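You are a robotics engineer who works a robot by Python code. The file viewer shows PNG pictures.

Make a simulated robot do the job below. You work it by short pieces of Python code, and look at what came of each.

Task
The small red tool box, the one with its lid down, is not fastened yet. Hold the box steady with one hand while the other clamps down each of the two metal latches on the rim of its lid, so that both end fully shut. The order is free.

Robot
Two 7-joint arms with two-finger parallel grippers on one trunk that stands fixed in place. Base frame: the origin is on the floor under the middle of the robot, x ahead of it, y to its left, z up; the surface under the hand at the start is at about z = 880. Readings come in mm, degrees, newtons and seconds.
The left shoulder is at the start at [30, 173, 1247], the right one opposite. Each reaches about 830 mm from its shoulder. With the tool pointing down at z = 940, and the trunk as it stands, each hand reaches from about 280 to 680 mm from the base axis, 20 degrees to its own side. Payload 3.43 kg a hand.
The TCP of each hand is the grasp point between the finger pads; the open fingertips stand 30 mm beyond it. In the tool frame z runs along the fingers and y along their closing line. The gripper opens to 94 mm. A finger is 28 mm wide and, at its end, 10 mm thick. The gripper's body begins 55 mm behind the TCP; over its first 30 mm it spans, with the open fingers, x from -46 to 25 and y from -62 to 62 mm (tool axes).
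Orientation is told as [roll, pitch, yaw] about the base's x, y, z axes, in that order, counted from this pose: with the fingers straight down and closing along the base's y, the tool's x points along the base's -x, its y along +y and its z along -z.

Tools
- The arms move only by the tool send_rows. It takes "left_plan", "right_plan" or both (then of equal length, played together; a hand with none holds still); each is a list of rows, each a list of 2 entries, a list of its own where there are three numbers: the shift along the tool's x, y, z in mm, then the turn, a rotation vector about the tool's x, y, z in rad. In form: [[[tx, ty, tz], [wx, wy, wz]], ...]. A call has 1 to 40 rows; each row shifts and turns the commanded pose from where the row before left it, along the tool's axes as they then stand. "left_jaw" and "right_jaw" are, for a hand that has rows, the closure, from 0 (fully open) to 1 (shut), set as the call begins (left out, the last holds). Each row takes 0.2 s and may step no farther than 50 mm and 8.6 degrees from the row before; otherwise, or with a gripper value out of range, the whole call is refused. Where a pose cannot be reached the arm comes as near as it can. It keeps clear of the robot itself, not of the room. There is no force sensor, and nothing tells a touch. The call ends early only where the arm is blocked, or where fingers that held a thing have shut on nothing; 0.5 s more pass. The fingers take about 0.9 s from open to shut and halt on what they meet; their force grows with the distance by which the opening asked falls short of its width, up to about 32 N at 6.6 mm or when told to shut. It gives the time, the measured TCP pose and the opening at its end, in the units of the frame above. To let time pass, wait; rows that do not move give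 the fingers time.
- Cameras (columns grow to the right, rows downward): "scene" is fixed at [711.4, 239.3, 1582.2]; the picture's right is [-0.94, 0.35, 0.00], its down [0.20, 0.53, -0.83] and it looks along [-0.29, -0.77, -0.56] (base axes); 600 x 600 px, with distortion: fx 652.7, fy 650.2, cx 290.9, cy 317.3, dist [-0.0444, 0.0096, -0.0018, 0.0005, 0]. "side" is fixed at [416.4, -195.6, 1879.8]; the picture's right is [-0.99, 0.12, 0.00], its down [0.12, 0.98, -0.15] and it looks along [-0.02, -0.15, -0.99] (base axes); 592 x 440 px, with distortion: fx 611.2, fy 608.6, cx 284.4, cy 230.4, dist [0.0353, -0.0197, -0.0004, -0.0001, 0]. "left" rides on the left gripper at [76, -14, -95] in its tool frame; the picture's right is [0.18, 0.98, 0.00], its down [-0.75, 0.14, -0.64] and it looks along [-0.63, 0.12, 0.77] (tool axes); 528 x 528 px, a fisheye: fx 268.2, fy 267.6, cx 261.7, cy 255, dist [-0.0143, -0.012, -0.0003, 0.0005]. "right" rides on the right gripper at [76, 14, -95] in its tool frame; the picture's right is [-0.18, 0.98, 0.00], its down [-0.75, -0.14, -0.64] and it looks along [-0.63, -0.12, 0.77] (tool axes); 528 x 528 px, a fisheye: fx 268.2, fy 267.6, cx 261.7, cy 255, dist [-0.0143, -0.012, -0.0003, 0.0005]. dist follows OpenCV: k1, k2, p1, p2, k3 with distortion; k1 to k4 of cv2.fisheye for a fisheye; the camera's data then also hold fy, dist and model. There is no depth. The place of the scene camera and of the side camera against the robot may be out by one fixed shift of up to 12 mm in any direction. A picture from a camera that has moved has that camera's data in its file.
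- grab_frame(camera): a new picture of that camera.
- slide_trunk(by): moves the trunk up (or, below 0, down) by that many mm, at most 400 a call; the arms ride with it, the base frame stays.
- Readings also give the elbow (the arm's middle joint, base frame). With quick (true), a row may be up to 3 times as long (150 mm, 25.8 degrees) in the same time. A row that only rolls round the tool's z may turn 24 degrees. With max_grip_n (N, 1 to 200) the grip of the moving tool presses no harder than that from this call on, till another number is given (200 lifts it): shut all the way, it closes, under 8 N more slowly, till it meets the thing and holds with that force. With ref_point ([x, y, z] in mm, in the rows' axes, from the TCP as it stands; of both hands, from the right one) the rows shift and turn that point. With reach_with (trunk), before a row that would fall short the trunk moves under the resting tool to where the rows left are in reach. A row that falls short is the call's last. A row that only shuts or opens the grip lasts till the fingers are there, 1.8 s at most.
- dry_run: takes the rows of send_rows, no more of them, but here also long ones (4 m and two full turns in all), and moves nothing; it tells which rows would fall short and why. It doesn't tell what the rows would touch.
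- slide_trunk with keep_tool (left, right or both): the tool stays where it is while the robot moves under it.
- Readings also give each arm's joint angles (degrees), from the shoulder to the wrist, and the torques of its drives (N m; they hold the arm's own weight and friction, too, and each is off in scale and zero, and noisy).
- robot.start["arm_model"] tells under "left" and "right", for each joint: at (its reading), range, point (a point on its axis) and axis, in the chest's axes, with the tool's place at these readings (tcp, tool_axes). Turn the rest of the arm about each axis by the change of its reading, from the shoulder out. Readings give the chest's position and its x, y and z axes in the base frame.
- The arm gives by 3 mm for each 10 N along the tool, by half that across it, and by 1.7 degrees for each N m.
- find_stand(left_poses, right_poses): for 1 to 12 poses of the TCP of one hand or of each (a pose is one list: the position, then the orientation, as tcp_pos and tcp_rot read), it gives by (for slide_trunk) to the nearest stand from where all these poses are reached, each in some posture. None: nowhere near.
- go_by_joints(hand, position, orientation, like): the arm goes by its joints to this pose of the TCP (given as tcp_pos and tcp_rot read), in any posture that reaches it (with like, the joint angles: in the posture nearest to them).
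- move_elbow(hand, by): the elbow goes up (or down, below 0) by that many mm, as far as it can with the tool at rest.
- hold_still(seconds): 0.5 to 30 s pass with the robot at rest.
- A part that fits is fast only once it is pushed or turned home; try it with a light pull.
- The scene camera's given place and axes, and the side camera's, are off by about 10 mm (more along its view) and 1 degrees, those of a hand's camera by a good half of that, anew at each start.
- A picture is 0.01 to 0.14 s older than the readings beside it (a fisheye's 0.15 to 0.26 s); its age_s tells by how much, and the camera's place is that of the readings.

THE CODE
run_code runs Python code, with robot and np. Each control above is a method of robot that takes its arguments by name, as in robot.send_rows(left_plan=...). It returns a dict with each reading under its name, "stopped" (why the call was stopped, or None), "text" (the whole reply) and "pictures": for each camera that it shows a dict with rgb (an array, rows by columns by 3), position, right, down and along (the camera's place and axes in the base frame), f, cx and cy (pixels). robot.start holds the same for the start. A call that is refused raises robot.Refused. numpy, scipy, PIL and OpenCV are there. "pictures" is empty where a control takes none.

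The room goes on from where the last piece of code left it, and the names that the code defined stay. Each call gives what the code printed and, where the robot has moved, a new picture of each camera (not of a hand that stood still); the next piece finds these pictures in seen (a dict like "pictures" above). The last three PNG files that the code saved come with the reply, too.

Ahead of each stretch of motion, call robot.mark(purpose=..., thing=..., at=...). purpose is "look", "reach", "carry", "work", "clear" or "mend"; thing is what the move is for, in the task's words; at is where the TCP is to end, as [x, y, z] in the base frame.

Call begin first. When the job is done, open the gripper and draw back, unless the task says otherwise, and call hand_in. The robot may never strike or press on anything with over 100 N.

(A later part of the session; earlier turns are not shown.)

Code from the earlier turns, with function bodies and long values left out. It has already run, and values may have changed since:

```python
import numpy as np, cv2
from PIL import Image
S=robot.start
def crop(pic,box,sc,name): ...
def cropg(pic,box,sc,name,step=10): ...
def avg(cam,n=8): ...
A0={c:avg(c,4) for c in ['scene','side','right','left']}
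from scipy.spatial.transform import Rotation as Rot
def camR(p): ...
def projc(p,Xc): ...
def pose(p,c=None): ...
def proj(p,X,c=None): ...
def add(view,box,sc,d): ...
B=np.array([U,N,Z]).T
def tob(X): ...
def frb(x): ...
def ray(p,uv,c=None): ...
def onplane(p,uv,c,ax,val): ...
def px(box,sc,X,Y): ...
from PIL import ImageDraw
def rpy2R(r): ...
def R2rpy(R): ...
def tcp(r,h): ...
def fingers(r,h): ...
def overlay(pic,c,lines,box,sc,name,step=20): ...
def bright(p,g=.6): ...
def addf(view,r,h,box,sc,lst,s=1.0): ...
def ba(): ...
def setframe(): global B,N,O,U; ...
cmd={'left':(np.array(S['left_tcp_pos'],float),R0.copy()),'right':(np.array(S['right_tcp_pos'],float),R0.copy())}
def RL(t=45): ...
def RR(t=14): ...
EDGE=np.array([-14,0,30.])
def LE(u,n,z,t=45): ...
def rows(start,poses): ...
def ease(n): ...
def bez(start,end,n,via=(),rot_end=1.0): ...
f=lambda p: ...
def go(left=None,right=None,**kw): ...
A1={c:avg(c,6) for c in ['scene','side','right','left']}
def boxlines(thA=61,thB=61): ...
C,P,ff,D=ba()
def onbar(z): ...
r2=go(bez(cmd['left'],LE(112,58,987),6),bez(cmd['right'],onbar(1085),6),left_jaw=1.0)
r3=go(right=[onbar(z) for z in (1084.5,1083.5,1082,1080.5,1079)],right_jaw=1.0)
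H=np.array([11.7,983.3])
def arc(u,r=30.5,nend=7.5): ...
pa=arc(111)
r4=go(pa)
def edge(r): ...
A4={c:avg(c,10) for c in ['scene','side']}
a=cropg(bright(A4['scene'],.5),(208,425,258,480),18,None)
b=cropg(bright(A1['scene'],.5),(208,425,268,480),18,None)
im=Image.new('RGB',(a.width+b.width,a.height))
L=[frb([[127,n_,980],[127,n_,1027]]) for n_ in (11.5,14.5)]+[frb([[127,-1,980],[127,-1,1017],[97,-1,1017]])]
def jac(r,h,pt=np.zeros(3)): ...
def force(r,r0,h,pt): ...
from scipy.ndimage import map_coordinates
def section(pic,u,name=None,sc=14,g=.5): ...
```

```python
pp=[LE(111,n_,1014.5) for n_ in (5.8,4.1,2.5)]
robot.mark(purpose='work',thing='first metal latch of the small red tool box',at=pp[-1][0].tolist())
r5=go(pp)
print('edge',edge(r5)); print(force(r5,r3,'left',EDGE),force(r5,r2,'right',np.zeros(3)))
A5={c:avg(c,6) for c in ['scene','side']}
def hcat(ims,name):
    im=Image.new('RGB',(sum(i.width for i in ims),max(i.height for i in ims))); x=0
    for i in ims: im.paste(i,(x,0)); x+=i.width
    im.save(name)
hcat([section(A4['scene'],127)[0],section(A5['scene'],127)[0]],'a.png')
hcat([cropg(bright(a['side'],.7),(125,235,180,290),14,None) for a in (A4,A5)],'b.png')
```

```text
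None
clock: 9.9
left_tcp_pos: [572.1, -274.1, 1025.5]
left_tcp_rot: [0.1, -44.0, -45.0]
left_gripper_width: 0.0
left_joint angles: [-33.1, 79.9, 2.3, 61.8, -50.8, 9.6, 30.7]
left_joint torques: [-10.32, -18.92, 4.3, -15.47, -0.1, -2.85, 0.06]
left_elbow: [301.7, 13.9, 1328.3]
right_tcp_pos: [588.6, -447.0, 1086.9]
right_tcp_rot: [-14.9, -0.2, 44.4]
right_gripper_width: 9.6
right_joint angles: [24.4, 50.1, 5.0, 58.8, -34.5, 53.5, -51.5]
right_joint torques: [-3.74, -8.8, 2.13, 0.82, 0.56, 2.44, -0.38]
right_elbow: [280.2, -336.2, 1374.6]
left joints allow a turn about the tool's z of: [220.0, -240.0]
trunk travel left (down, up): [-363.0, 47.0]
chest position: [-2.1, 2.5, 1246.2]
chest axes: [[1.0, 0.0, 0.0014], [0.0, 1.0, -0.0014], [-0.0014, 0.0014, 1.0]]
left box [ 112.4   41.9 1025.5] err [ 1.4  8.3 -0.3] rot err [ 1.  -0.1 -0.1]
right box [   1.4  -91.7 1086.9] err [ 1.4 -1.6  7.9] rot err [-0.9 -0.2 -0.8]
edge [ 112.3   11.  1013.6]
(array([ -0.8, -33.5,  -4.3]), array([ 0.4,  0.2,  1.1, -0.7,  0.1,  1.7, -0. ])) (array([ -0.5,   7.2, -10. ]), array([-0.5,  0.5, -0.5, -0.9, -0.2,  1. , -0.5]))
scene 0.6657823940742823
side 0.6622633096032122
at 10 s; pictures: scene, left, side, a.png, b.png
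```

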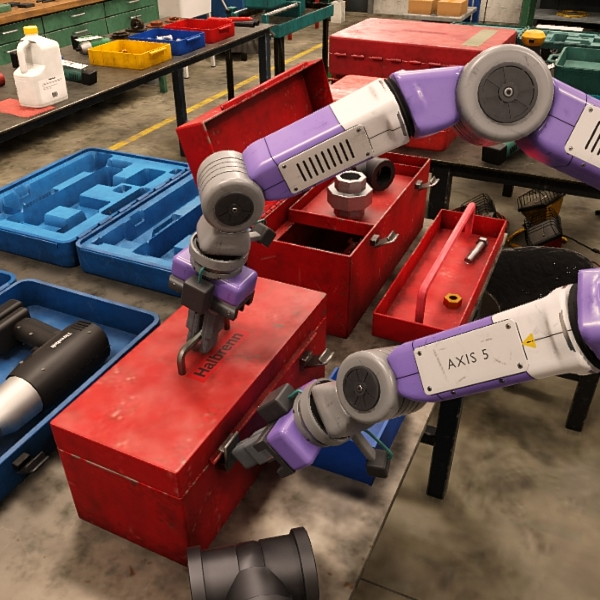

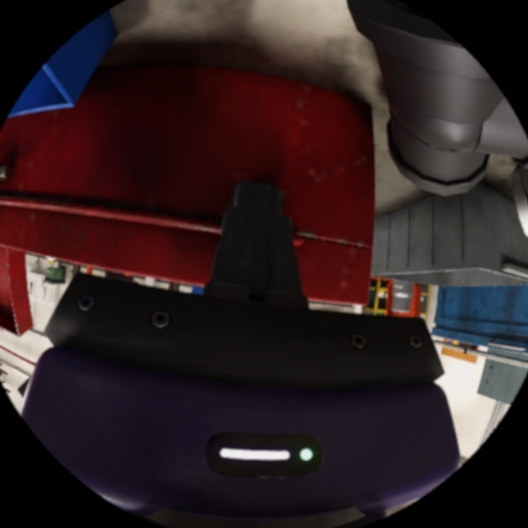

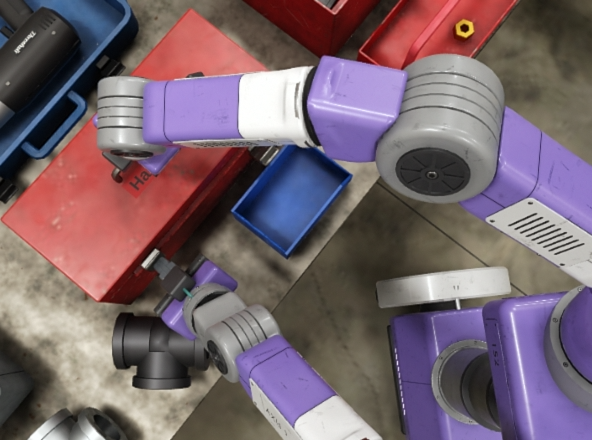

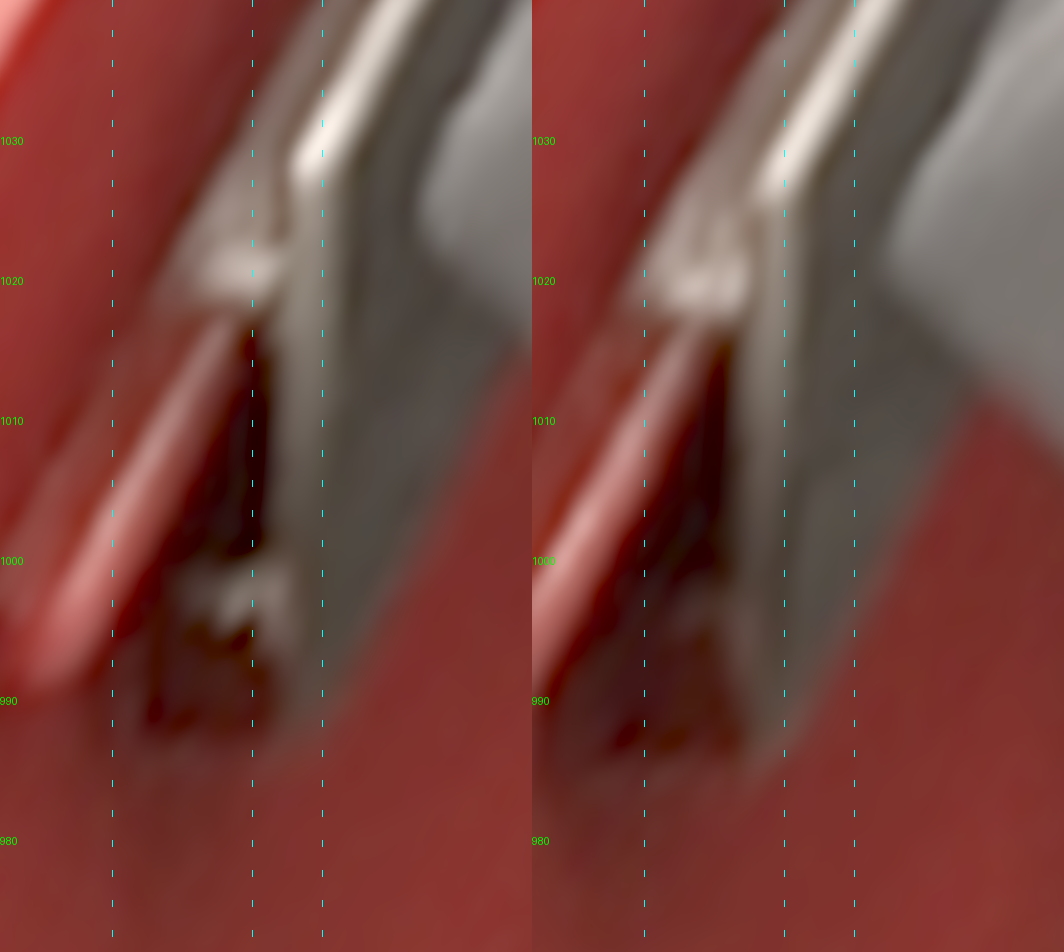

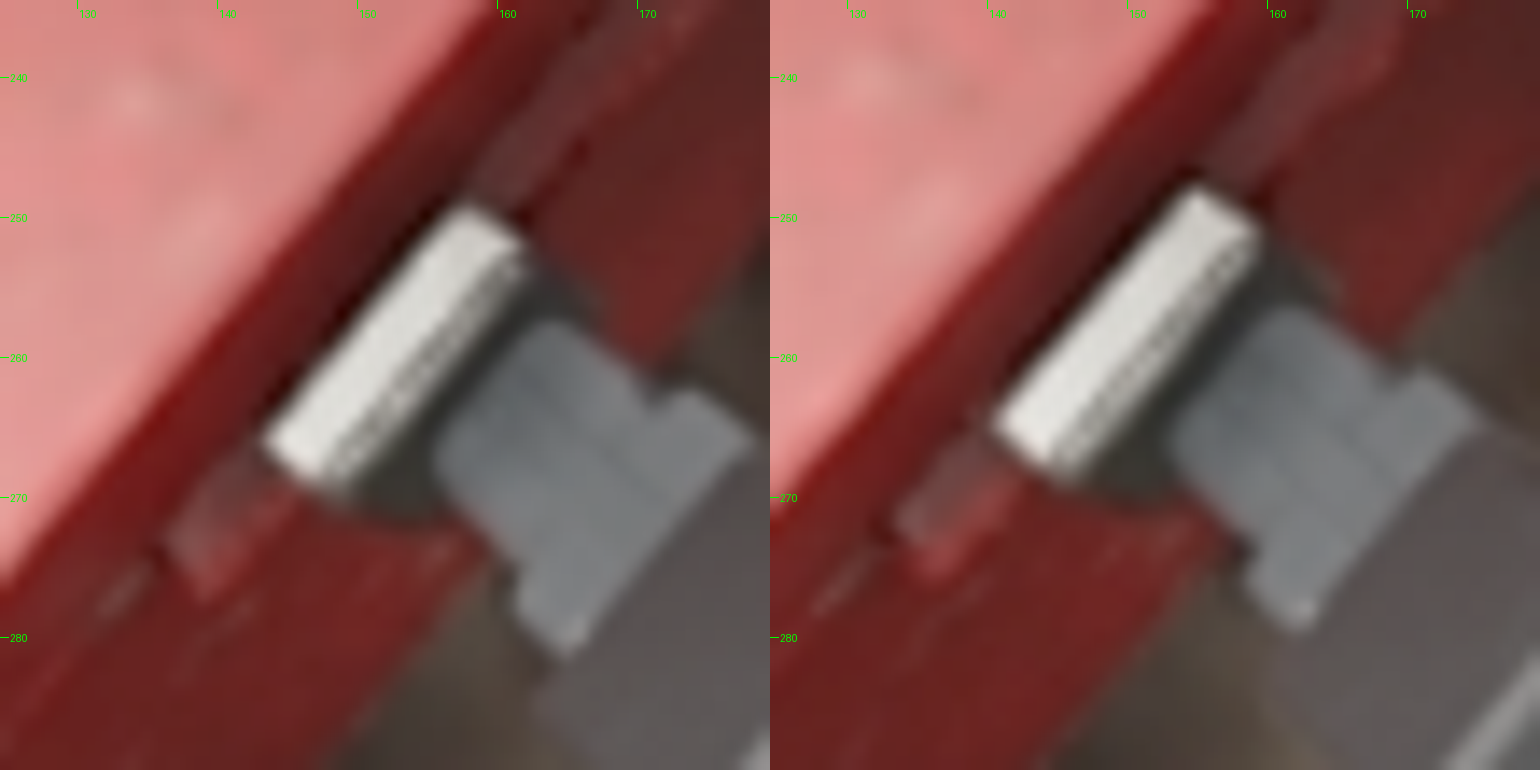

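```python
tgt=LE(-112.5,56,989)
pl=bez(cmd['left'],tgt,11,via=[LE(105,65,1014)[0],LE(-108,95,993)[0]])
print(np.array([tob(p+R@EDGE) for p,R in pl]))
print(robot.dry_run(left_plan=rows(cmd['left'],pl+arc(-112,nend=0)))['text'])
robot.mark(purpose='reach',thing='second metal latch of the small red tool box',at=tgt[0].tolist())
r6=go(pl)
print('edge',edge(r6)); print(force(r6,r2,'right',np.zeros(3)))
A6={c:avg(c,6) for c in ['scene','side','left']}
hcat([section(a['scene'],127)[0] for a in (A4,A5,A6)],'a.png')
hcat([cropg(bright(a['side'],.7),(125,235,180,290),11,None) for a in (A4,A5,A6)],'b.png')
overlay(A6['scene'],C['scene'],boxlines(0,61)+fingers(r6,'left'),(160,270,380,530),4.5,'c.png')
```

```text
[[ 110.2    6.8 1014.4]
 [ 105.    18.1 1013.9]
 [  89.5   33.3 1012.4]
 [  60.8   49.1 1009.5]
 [  20.8   62.4 1005.4]
 [ -23.4   70.9 1000.7]
 [ -63.2   73.5  996.2]
 [ -91.7   70.7  992.7]
 [-106.8   64.6  990.4]
 [-111.9   58.6  989.3]
 [-112.5   56.   989. ]]
every row is in reach
None
clock: 13.7
left_tcp_pos: [381.9, -401.0, 1000.4]
left_tcp_rot: [0.1, -44.9, -44.9]
left_gripper_width: 0.0
left_joint angles: [-47.3, 85.4, 17.6, 71.9, -110.6, 30.1, 97.9]
left_joint torques: [-4.96, -16.52, 3.67, -5.57, -0.25, 0.16, 0.12]
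left_elbow: [243.5, -59.5, 1323.7]
right_tcp_pos: [588.8, -447.3, 1086.9]
right_tcp_rot: [-14.7, -0.4, 44.4]
right_gripper_width: 9.6
right_joint angles: [24.3, 49.9, 5.0, 59.1, -34.5, 53.5, -51.4]
right_joint torques: [-3.32, -9.06, 2.29, 0.63, 0.34, 1.51, -0.44]
right_elbow: [275.4, -336.7, 1375.5]
left joints allow a turn about the tool's z of: [150.0, -110.0]
trunk travel left (down, up): [-363.0, 47.0]
chest position: [-0.6, 0.4, 1247.8]
chest axes: [[1.0, 0.0, 0.0006], [0.0, 1.0, -0.0005], [-0.0006, 0.0005, 1.0]]
left box [-111.7   87.3 1000.4] err [0.8 0.2 0.1] rot err [ 0.1 -0.1 -0. ]
right box [   1.3  -92.  1086.9] err [ 1.3 -2.   7.9] rot err [-0.7 -0.4 -0.8]
edge [-111.7   56.3  989. ]
(array([  0.1,   4.5, -10.8]), array([-0.3,  0.3, -0.2, -0.4, -0.3,  0.6, -0.5]))
scene 0.6654790009283508
side 0.6623787681208283
left 1.8464104395729115
at 14 s; pictures: scene, left, side, a.png, b.png, c.png
```

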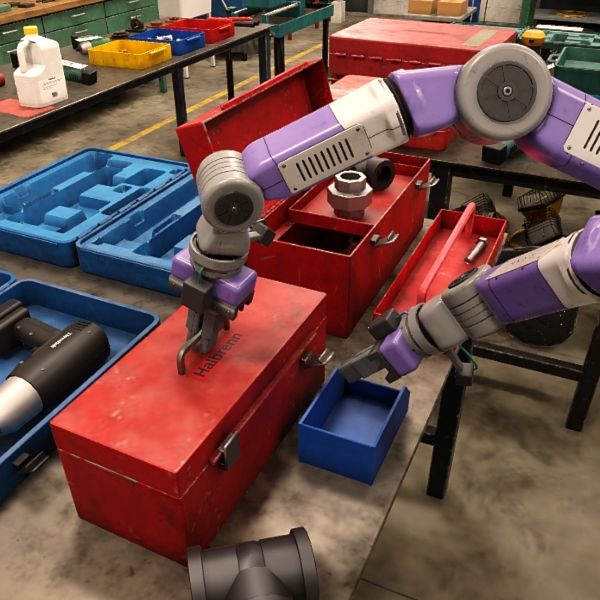

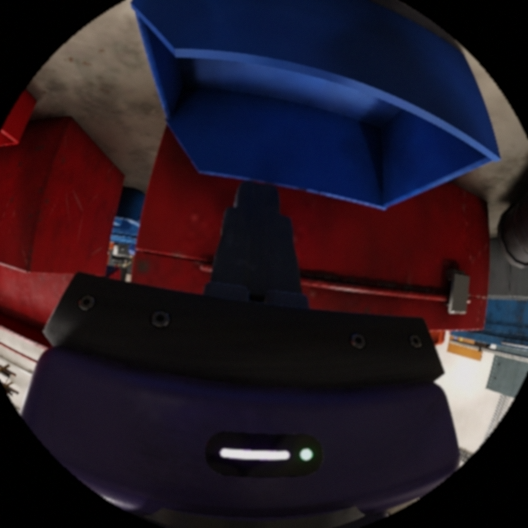

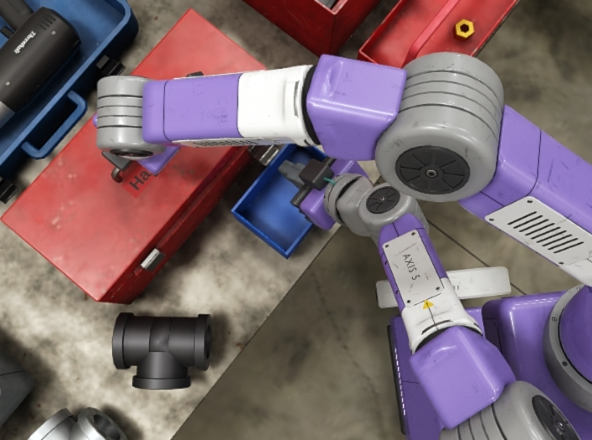

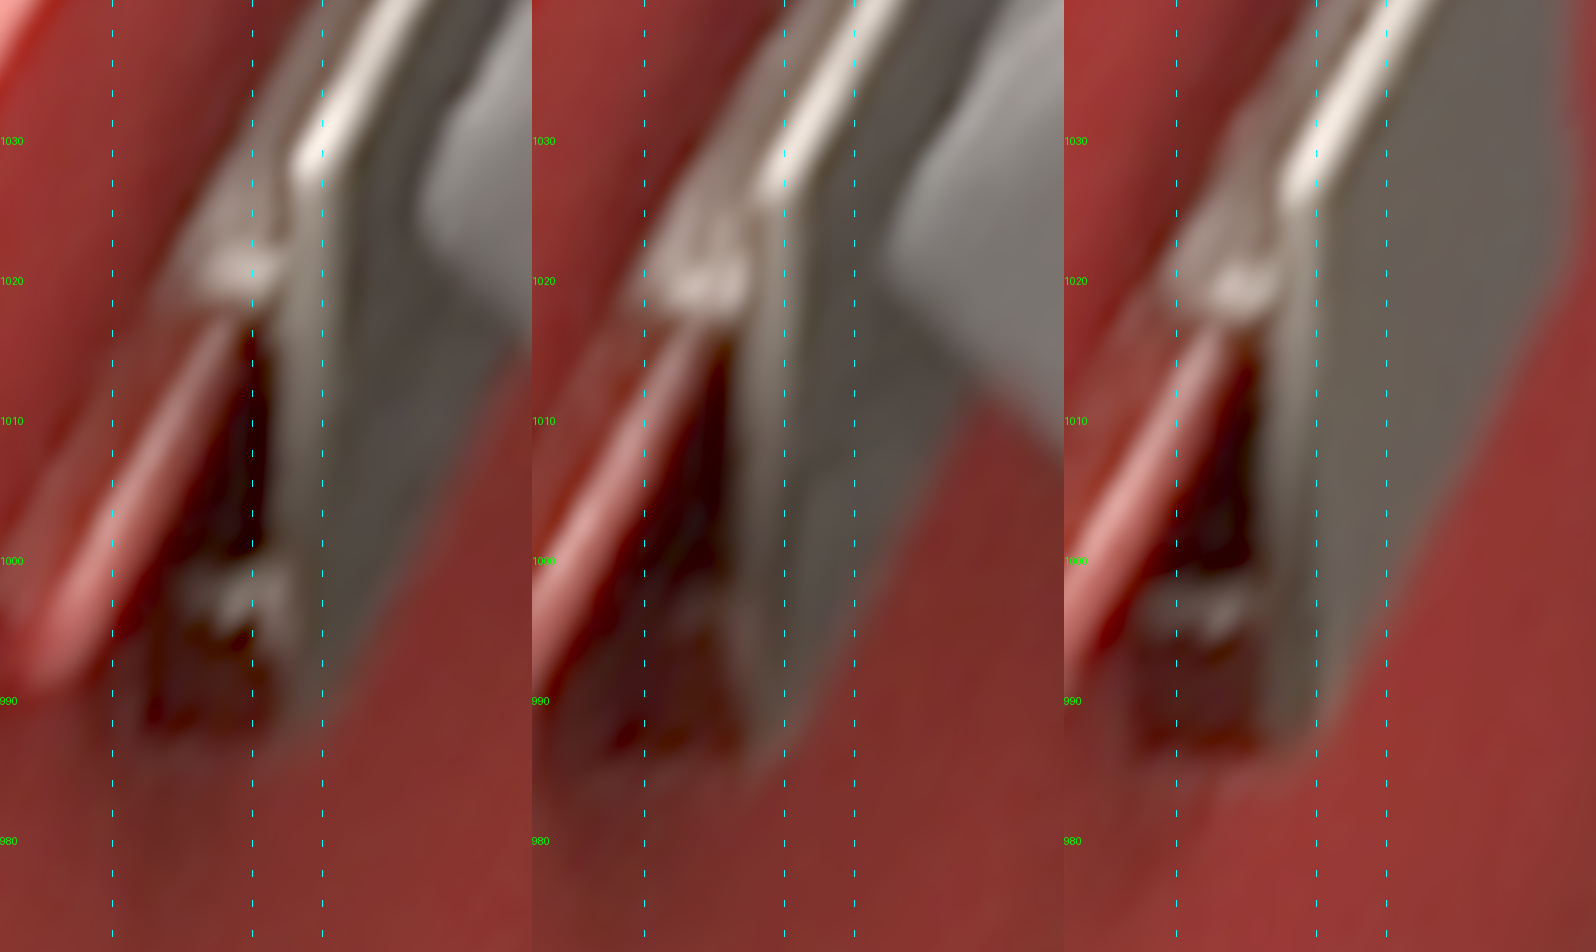

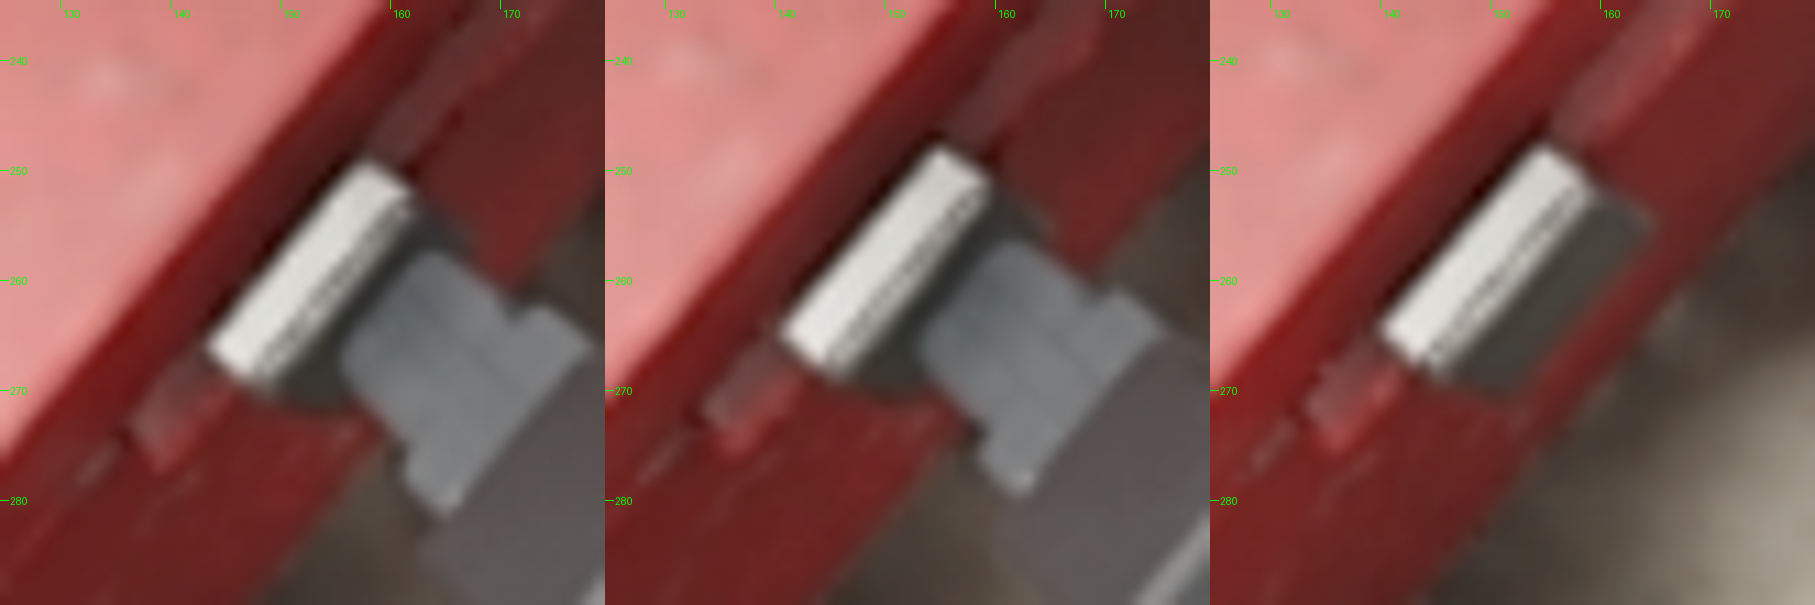

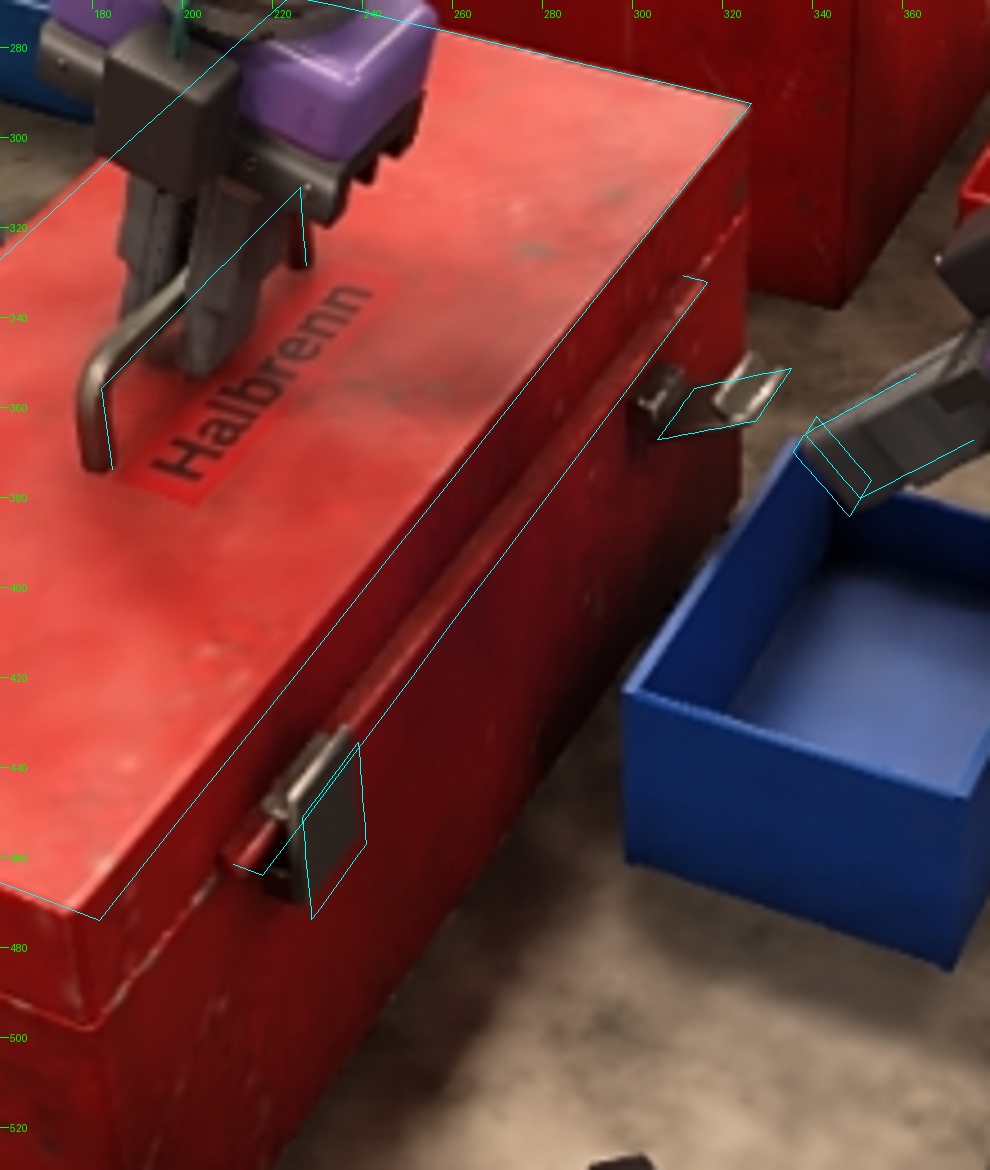

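```python
def sect2(pic,c,u,n0,n1,z0,z1,sc=14):
    ns=np.arange(n0,n1,1/sc); zs=np.arange(z1,z0,-1/sc); NN,ZZ=np.meshgrid(ns,zs)
    uv=proj(pic,frb(np.c_[np.full(NN.size,u),NN.ravel(),ZZ.ravel()]),c)
    raw=np.stack([map_coordinates(pic['rgb'][...,k].astype(float),[uv[:,1],uv[:,0]],order=3).reshape(NN.shape) for k in range(3)],-1)
    im=Image.fromarray((255*(np.clip(raw,0,255)/255)**.5).astype(np.uint8)); d=ImageDraw.Draw(im)
    for n_ in (0,10,20):
        for y in range(0,im.height,30): d.line([((n_-n0)*sc,y),((n_-n0)*sc,y+6)],fill=(0,255,255))
    for z in range(980,1040,10): d.text((0,(z1-z)*sc-5),str(z),fill=(0,255,0))
    return im,raw,ns,zs
def farEdge(pic,u):
    im,raw,ns,zs=sect2(pic,C['scene'],u,-15,25,975,1040); out=[]
    for z in np.arange(992,1022,2.):
        i=np.argmin(abs(zs-z)); g=(np.clip(raw[i,:,1],0,255)/255)**2.2; lo=g[(ns>19)].mean()
        j=np.max(np.where(g>lo+.5*(np.median(g[(ns>6)&(ns<9)])-lo))[0]); out.append((z,ns[j]))
    out=np.array(out); return im,out,np.degrees(np.polyfit(out[:,0],out[:,1],1)[0])
im,o,a=farEdge(A6['scene'],98); print(o.T,a); im.save('a.png')
def lidedge(pic,u):
    ns=np.arange(-14,8,.1); v=0
    for du in np.linspace(-15,15,15):
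        uv=proj(pic,frb(np.c_[np.full(ns.size,u+du),ns,np.full(ns.size,1049.2)]),C['scene'])
        v=v+map_coordinates(pic['rgb'][...,1].astype(float),[uv[:,1],uv[:,0]],order=1)
    return ns[np.argmin(np.gradient(v))]
for u in (112,-112): print(u,[round(lidedge(a['scene'],u),1) for a in (A0,A4,A5,A6)])
cropg(bright(A6['left'],.5),(425,255,500,335),12,'b.png')
```

```text
[[ 992.   994.   996.   998.  1000.  1002.  1004.  1006.  1008.  1010.  1012.  1014.  1016.  1018.  1020. ]
 [  10.4   10.2   10.     9.7    9.9    9.9    9.9   10.1   10.2   10.3   10.4   10.4   10.3    9.8    8.1]] -1.169301622715952
112 [np.float64(0.8), np.float64(-0.3), np.float64(-4.3), np.float64(-4.8)]
-112 [np.float64(1.7), np.float64(1.4), np.float64(-0.0), np.float64(-0.3)]
at 14 s; pictures: a.png, b.png
```

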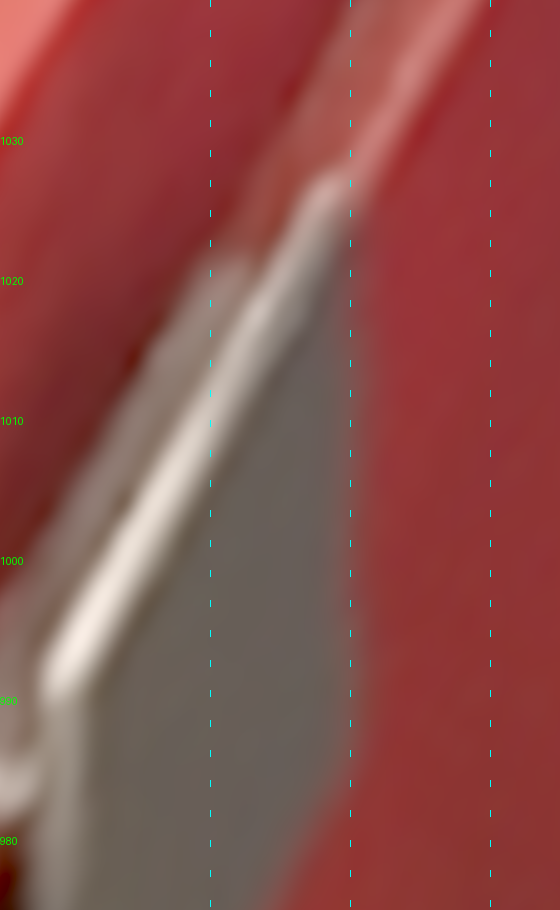

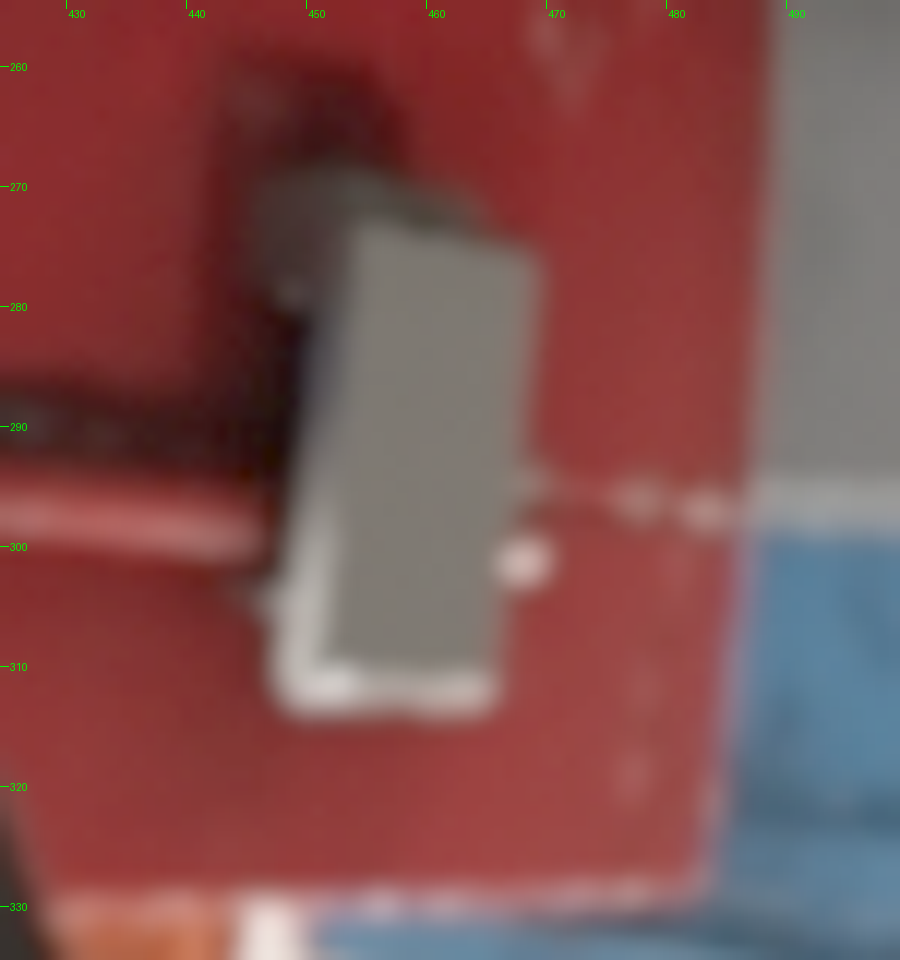

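```python
H=np.array([9.7,985.0]); r_=31
pts=[(49,989),(42,990.5)]+[tuple(H+r_*np.array([np.sin(a),np.cos(a)])) for a in np.radians([70,59,48,37,26,16,7])]+[(10,1016),(7.2,1016),(5,1016)]
pb=[LE(-112.5,*p) for p in pts]
robot.mark(purpose='work',thing='second metal latch of the small red tool box',at=pb[-1][0].tolist())
r7=go(pb)
print('edge',edge(r7)); print(force(r7,r6,'left',EDGE),force(r7,r2,'right',np.zeros(3)))
A7={c:avg(c,8) for c in ['scene','side']}
for u in (112,-112): print(u,[round(lidedge(a['scene'],u),1) for a in (A0,A6,A7)])
hcat([sect2(A7['scene'],C['scene'],127,-15,25,975,1040)[0],sect2(A7['scene'],C['scene'],-97,-15,25,975,1040)[0]],'a.png')
hcat([cropg(bright(A7['scene'],.7),(285,315,345,380),12,None),cropg(bright(A7['side'],.7),(230,120,290,185),12,None)],'b.png')
```

```text
None
clock: 16.5
left_tcp_pos: [412.4, -434.5, 1027.9]
left_tcp_rot: [0.1, -44.4, -44.9]
left_gripper_width: 0.0
left_joint angles: [-47.2, 90.8, 22.8, 54.0, -90.9, 31.5, 70.6]
left_joint torques: [-2.56, -18.76, 2.87, -11.18, -1.0, -0.92, 0.11]
left_elbow: [240.9, -68.2, 1295.3]
right_tcp_pos: [590.2, -447.4, 1087.4]
right_tcp_rot: [-15.1, -0.5, 44.9]
right_gripper_width: 9.6
right_joint angles: [24.5, 50.2, 5.2, 58.6, -34.6, 53.2, -52.0]
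right_joint torques: [-3.7, -8.64, 2.93, 2.01, 1.05, 3.71, -0.21]
right_elbow: [272.6, -336.8, 1375.7]
left joints allow a turn about the tool's z of: [240.0, -100.0]
trunk travel left (down, up): [-363.0, 47.0]
chest position: [-1.2, 2.2, 1246.1]
chest axes: [[1.0, 0.0, 0.0012], [0.0, 1.0, -0.0013], [-0.0012, 0.0013, 1.0]]
left box [-114.    42.1 1027.9] err [-1.5  6.   0.6] rot err [ 0.6 -0.1 -0. ]
right box [   2.2  -93.1 1087.4] err [ 2.2 -3.   8.4] rot err [-1.1 -0.5 -0.3]
edge [-113.9   11.1 1016.3]
(array([ -1.4, -24.6,  -5.4]), array([ 0.2,  0.1,  0.5, -0.3,  0.7,  0.2,  0. ])) (array([-2. , 13.4, -8.4]), array([-0.1,  0.5,  0.1, -1. , -0.1,  1.2, -0.3]))
scene 0.6933887457363579
side 0.6895422301318829
112 [np.float64(0.8), np.float64(-4.8), np.float64(-5.2)]
-112 [np.float64(1.7), np.float64(-0.3), np.float64(-2.4)]
at 16 s; pictures: scene, left, side, a.png, b.png
```

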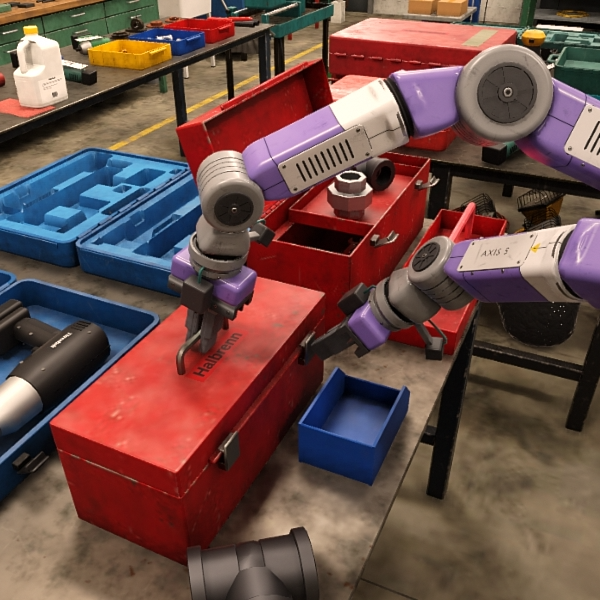

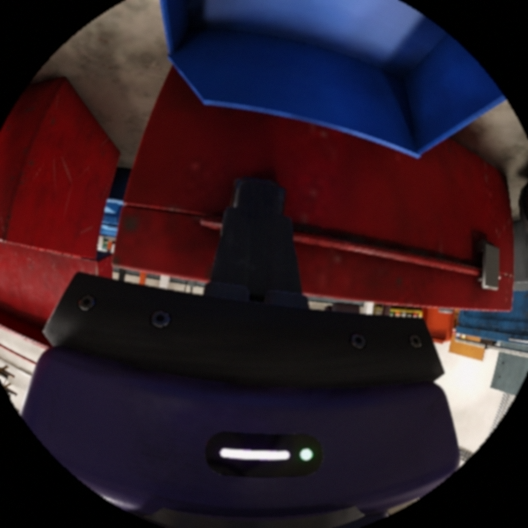

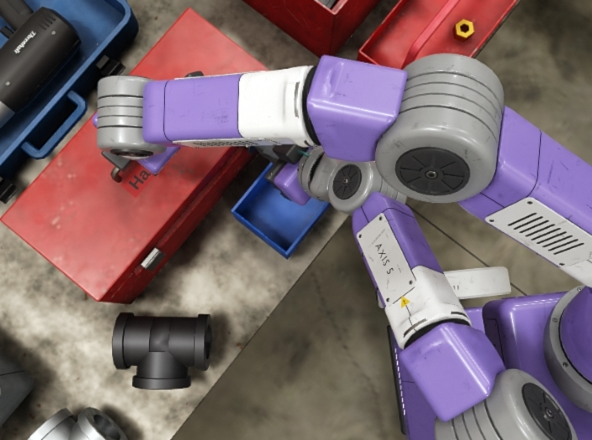

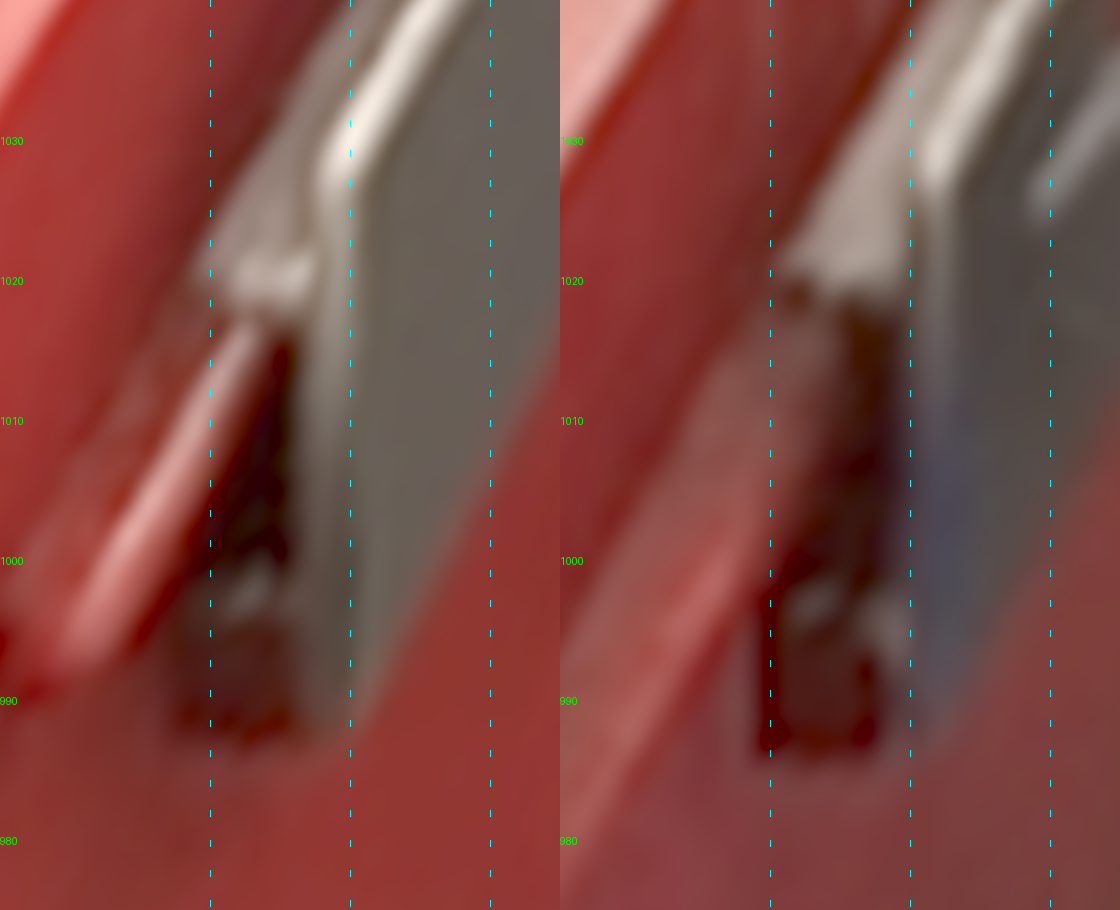

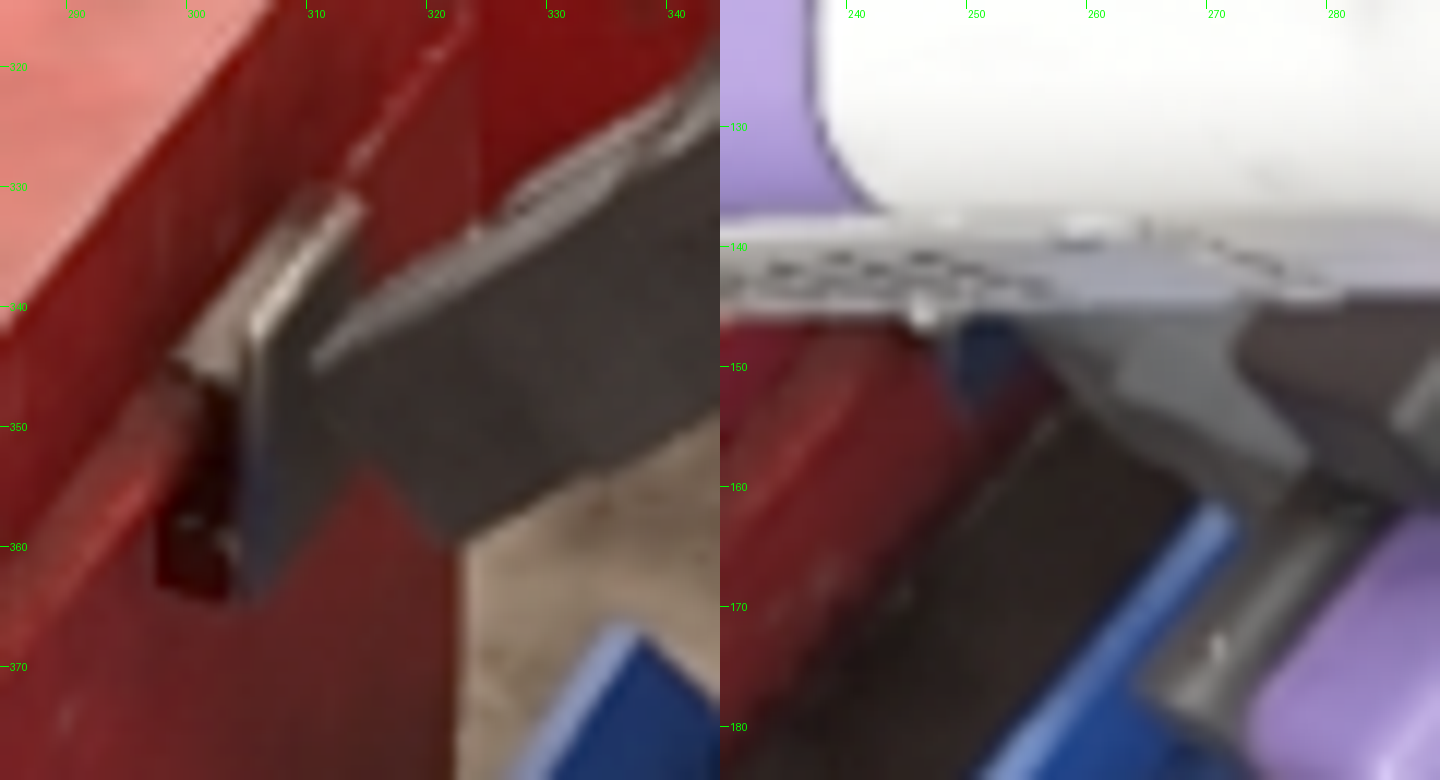

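```python
tgt=LE(-30,150,1060)
pl=bez(cmd['left'],tgt,7,via=[LE(-112,85,1025)[0]])
print(robot.dry_run(left_plan=rows(cmd['left'],pl))['text'])
robot.mark(purpose='clear',thing='second metal latch of the small red tool box',at=tgt[0].tolist())
r8=go(pl,left_jaw=0.0)
A8={c:avg(c,8) for c in ['scene','side','left']}
for u in (112,-112): print(u,[round(lidedge(a['scene'],u),1) for a in (A0,A7,A8)])
hcat([sect2(A8['scene'],C['scene'],u,-15,25,975,1040)[0] for u in (127,-97,-127)],'a.png')
cropg(bright(A8['scene'],.7),(195,315,345,485),6,'b.png')
```

```text
every row is in reach
None
clock: 18.2
left_tcp_pos: [373.4, -278.3, 1073.1]
left_tcp_rot: [-0.2, -45.3, -44.9]
left_gripper_width: 94.0
left_joint angles: [-36.5, 61.7, 19.6, 107.7, -128.6, 34.0, 116.1]
left_joint torques: [-5.98, -12.84, 3.9, -5.07, -0.17, 0.4, 0.05]
left_elbow: [264.4, 36.1, 1427.8]
right_tcp_pos: [590.2, -447.4, 1087.4]
right_tcp_rot: [-14.9, -0.6, 44.9]
right_gripper_width: 9.6
right_joint angles: [24.5, 49.9, 5.2, 58.9, -34.5, 53.3, -52.0]
right_joint torques: [-3.53, -8.2, 2.07, 1.59, 0.68, 2.55, -0.11]
right_elbow: [276.7, -338.9, 1380.6]
left joints allow a turn about the tool's z of: [340.0, -120.0]
trunk travel left (down, up): [-363.0, 47.0]
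chest position: [-0.3, 0.3, 1246.6]
chest axes: [[1.0, 0.0, 0.0003], [0.0, 1.0, -0.0001], [-0.0003, 0.0001, 1.0]]
left box [ -30.7  179.9 1073.1] err [-0.7 -1.2  1.8] rot err [-0.3  0.1 -0.2]
right box [   2.2  -93.1 1087.4] err [ 2.2 -3.   8.4] rot err [-0.9 -0.6 -0.3]
scene 0.6928429366567558
side 0.6894557294806316
left 2.1680246287593867
112 [np.float64(0.8), np.float64(-5.2), np.float64(-5.5)]
-112 [np.float64(1.7), np.float64(-2.4), np.float64(-3.4)]
at 18 s; pictures: scene, left, side, a.png, b.png
```

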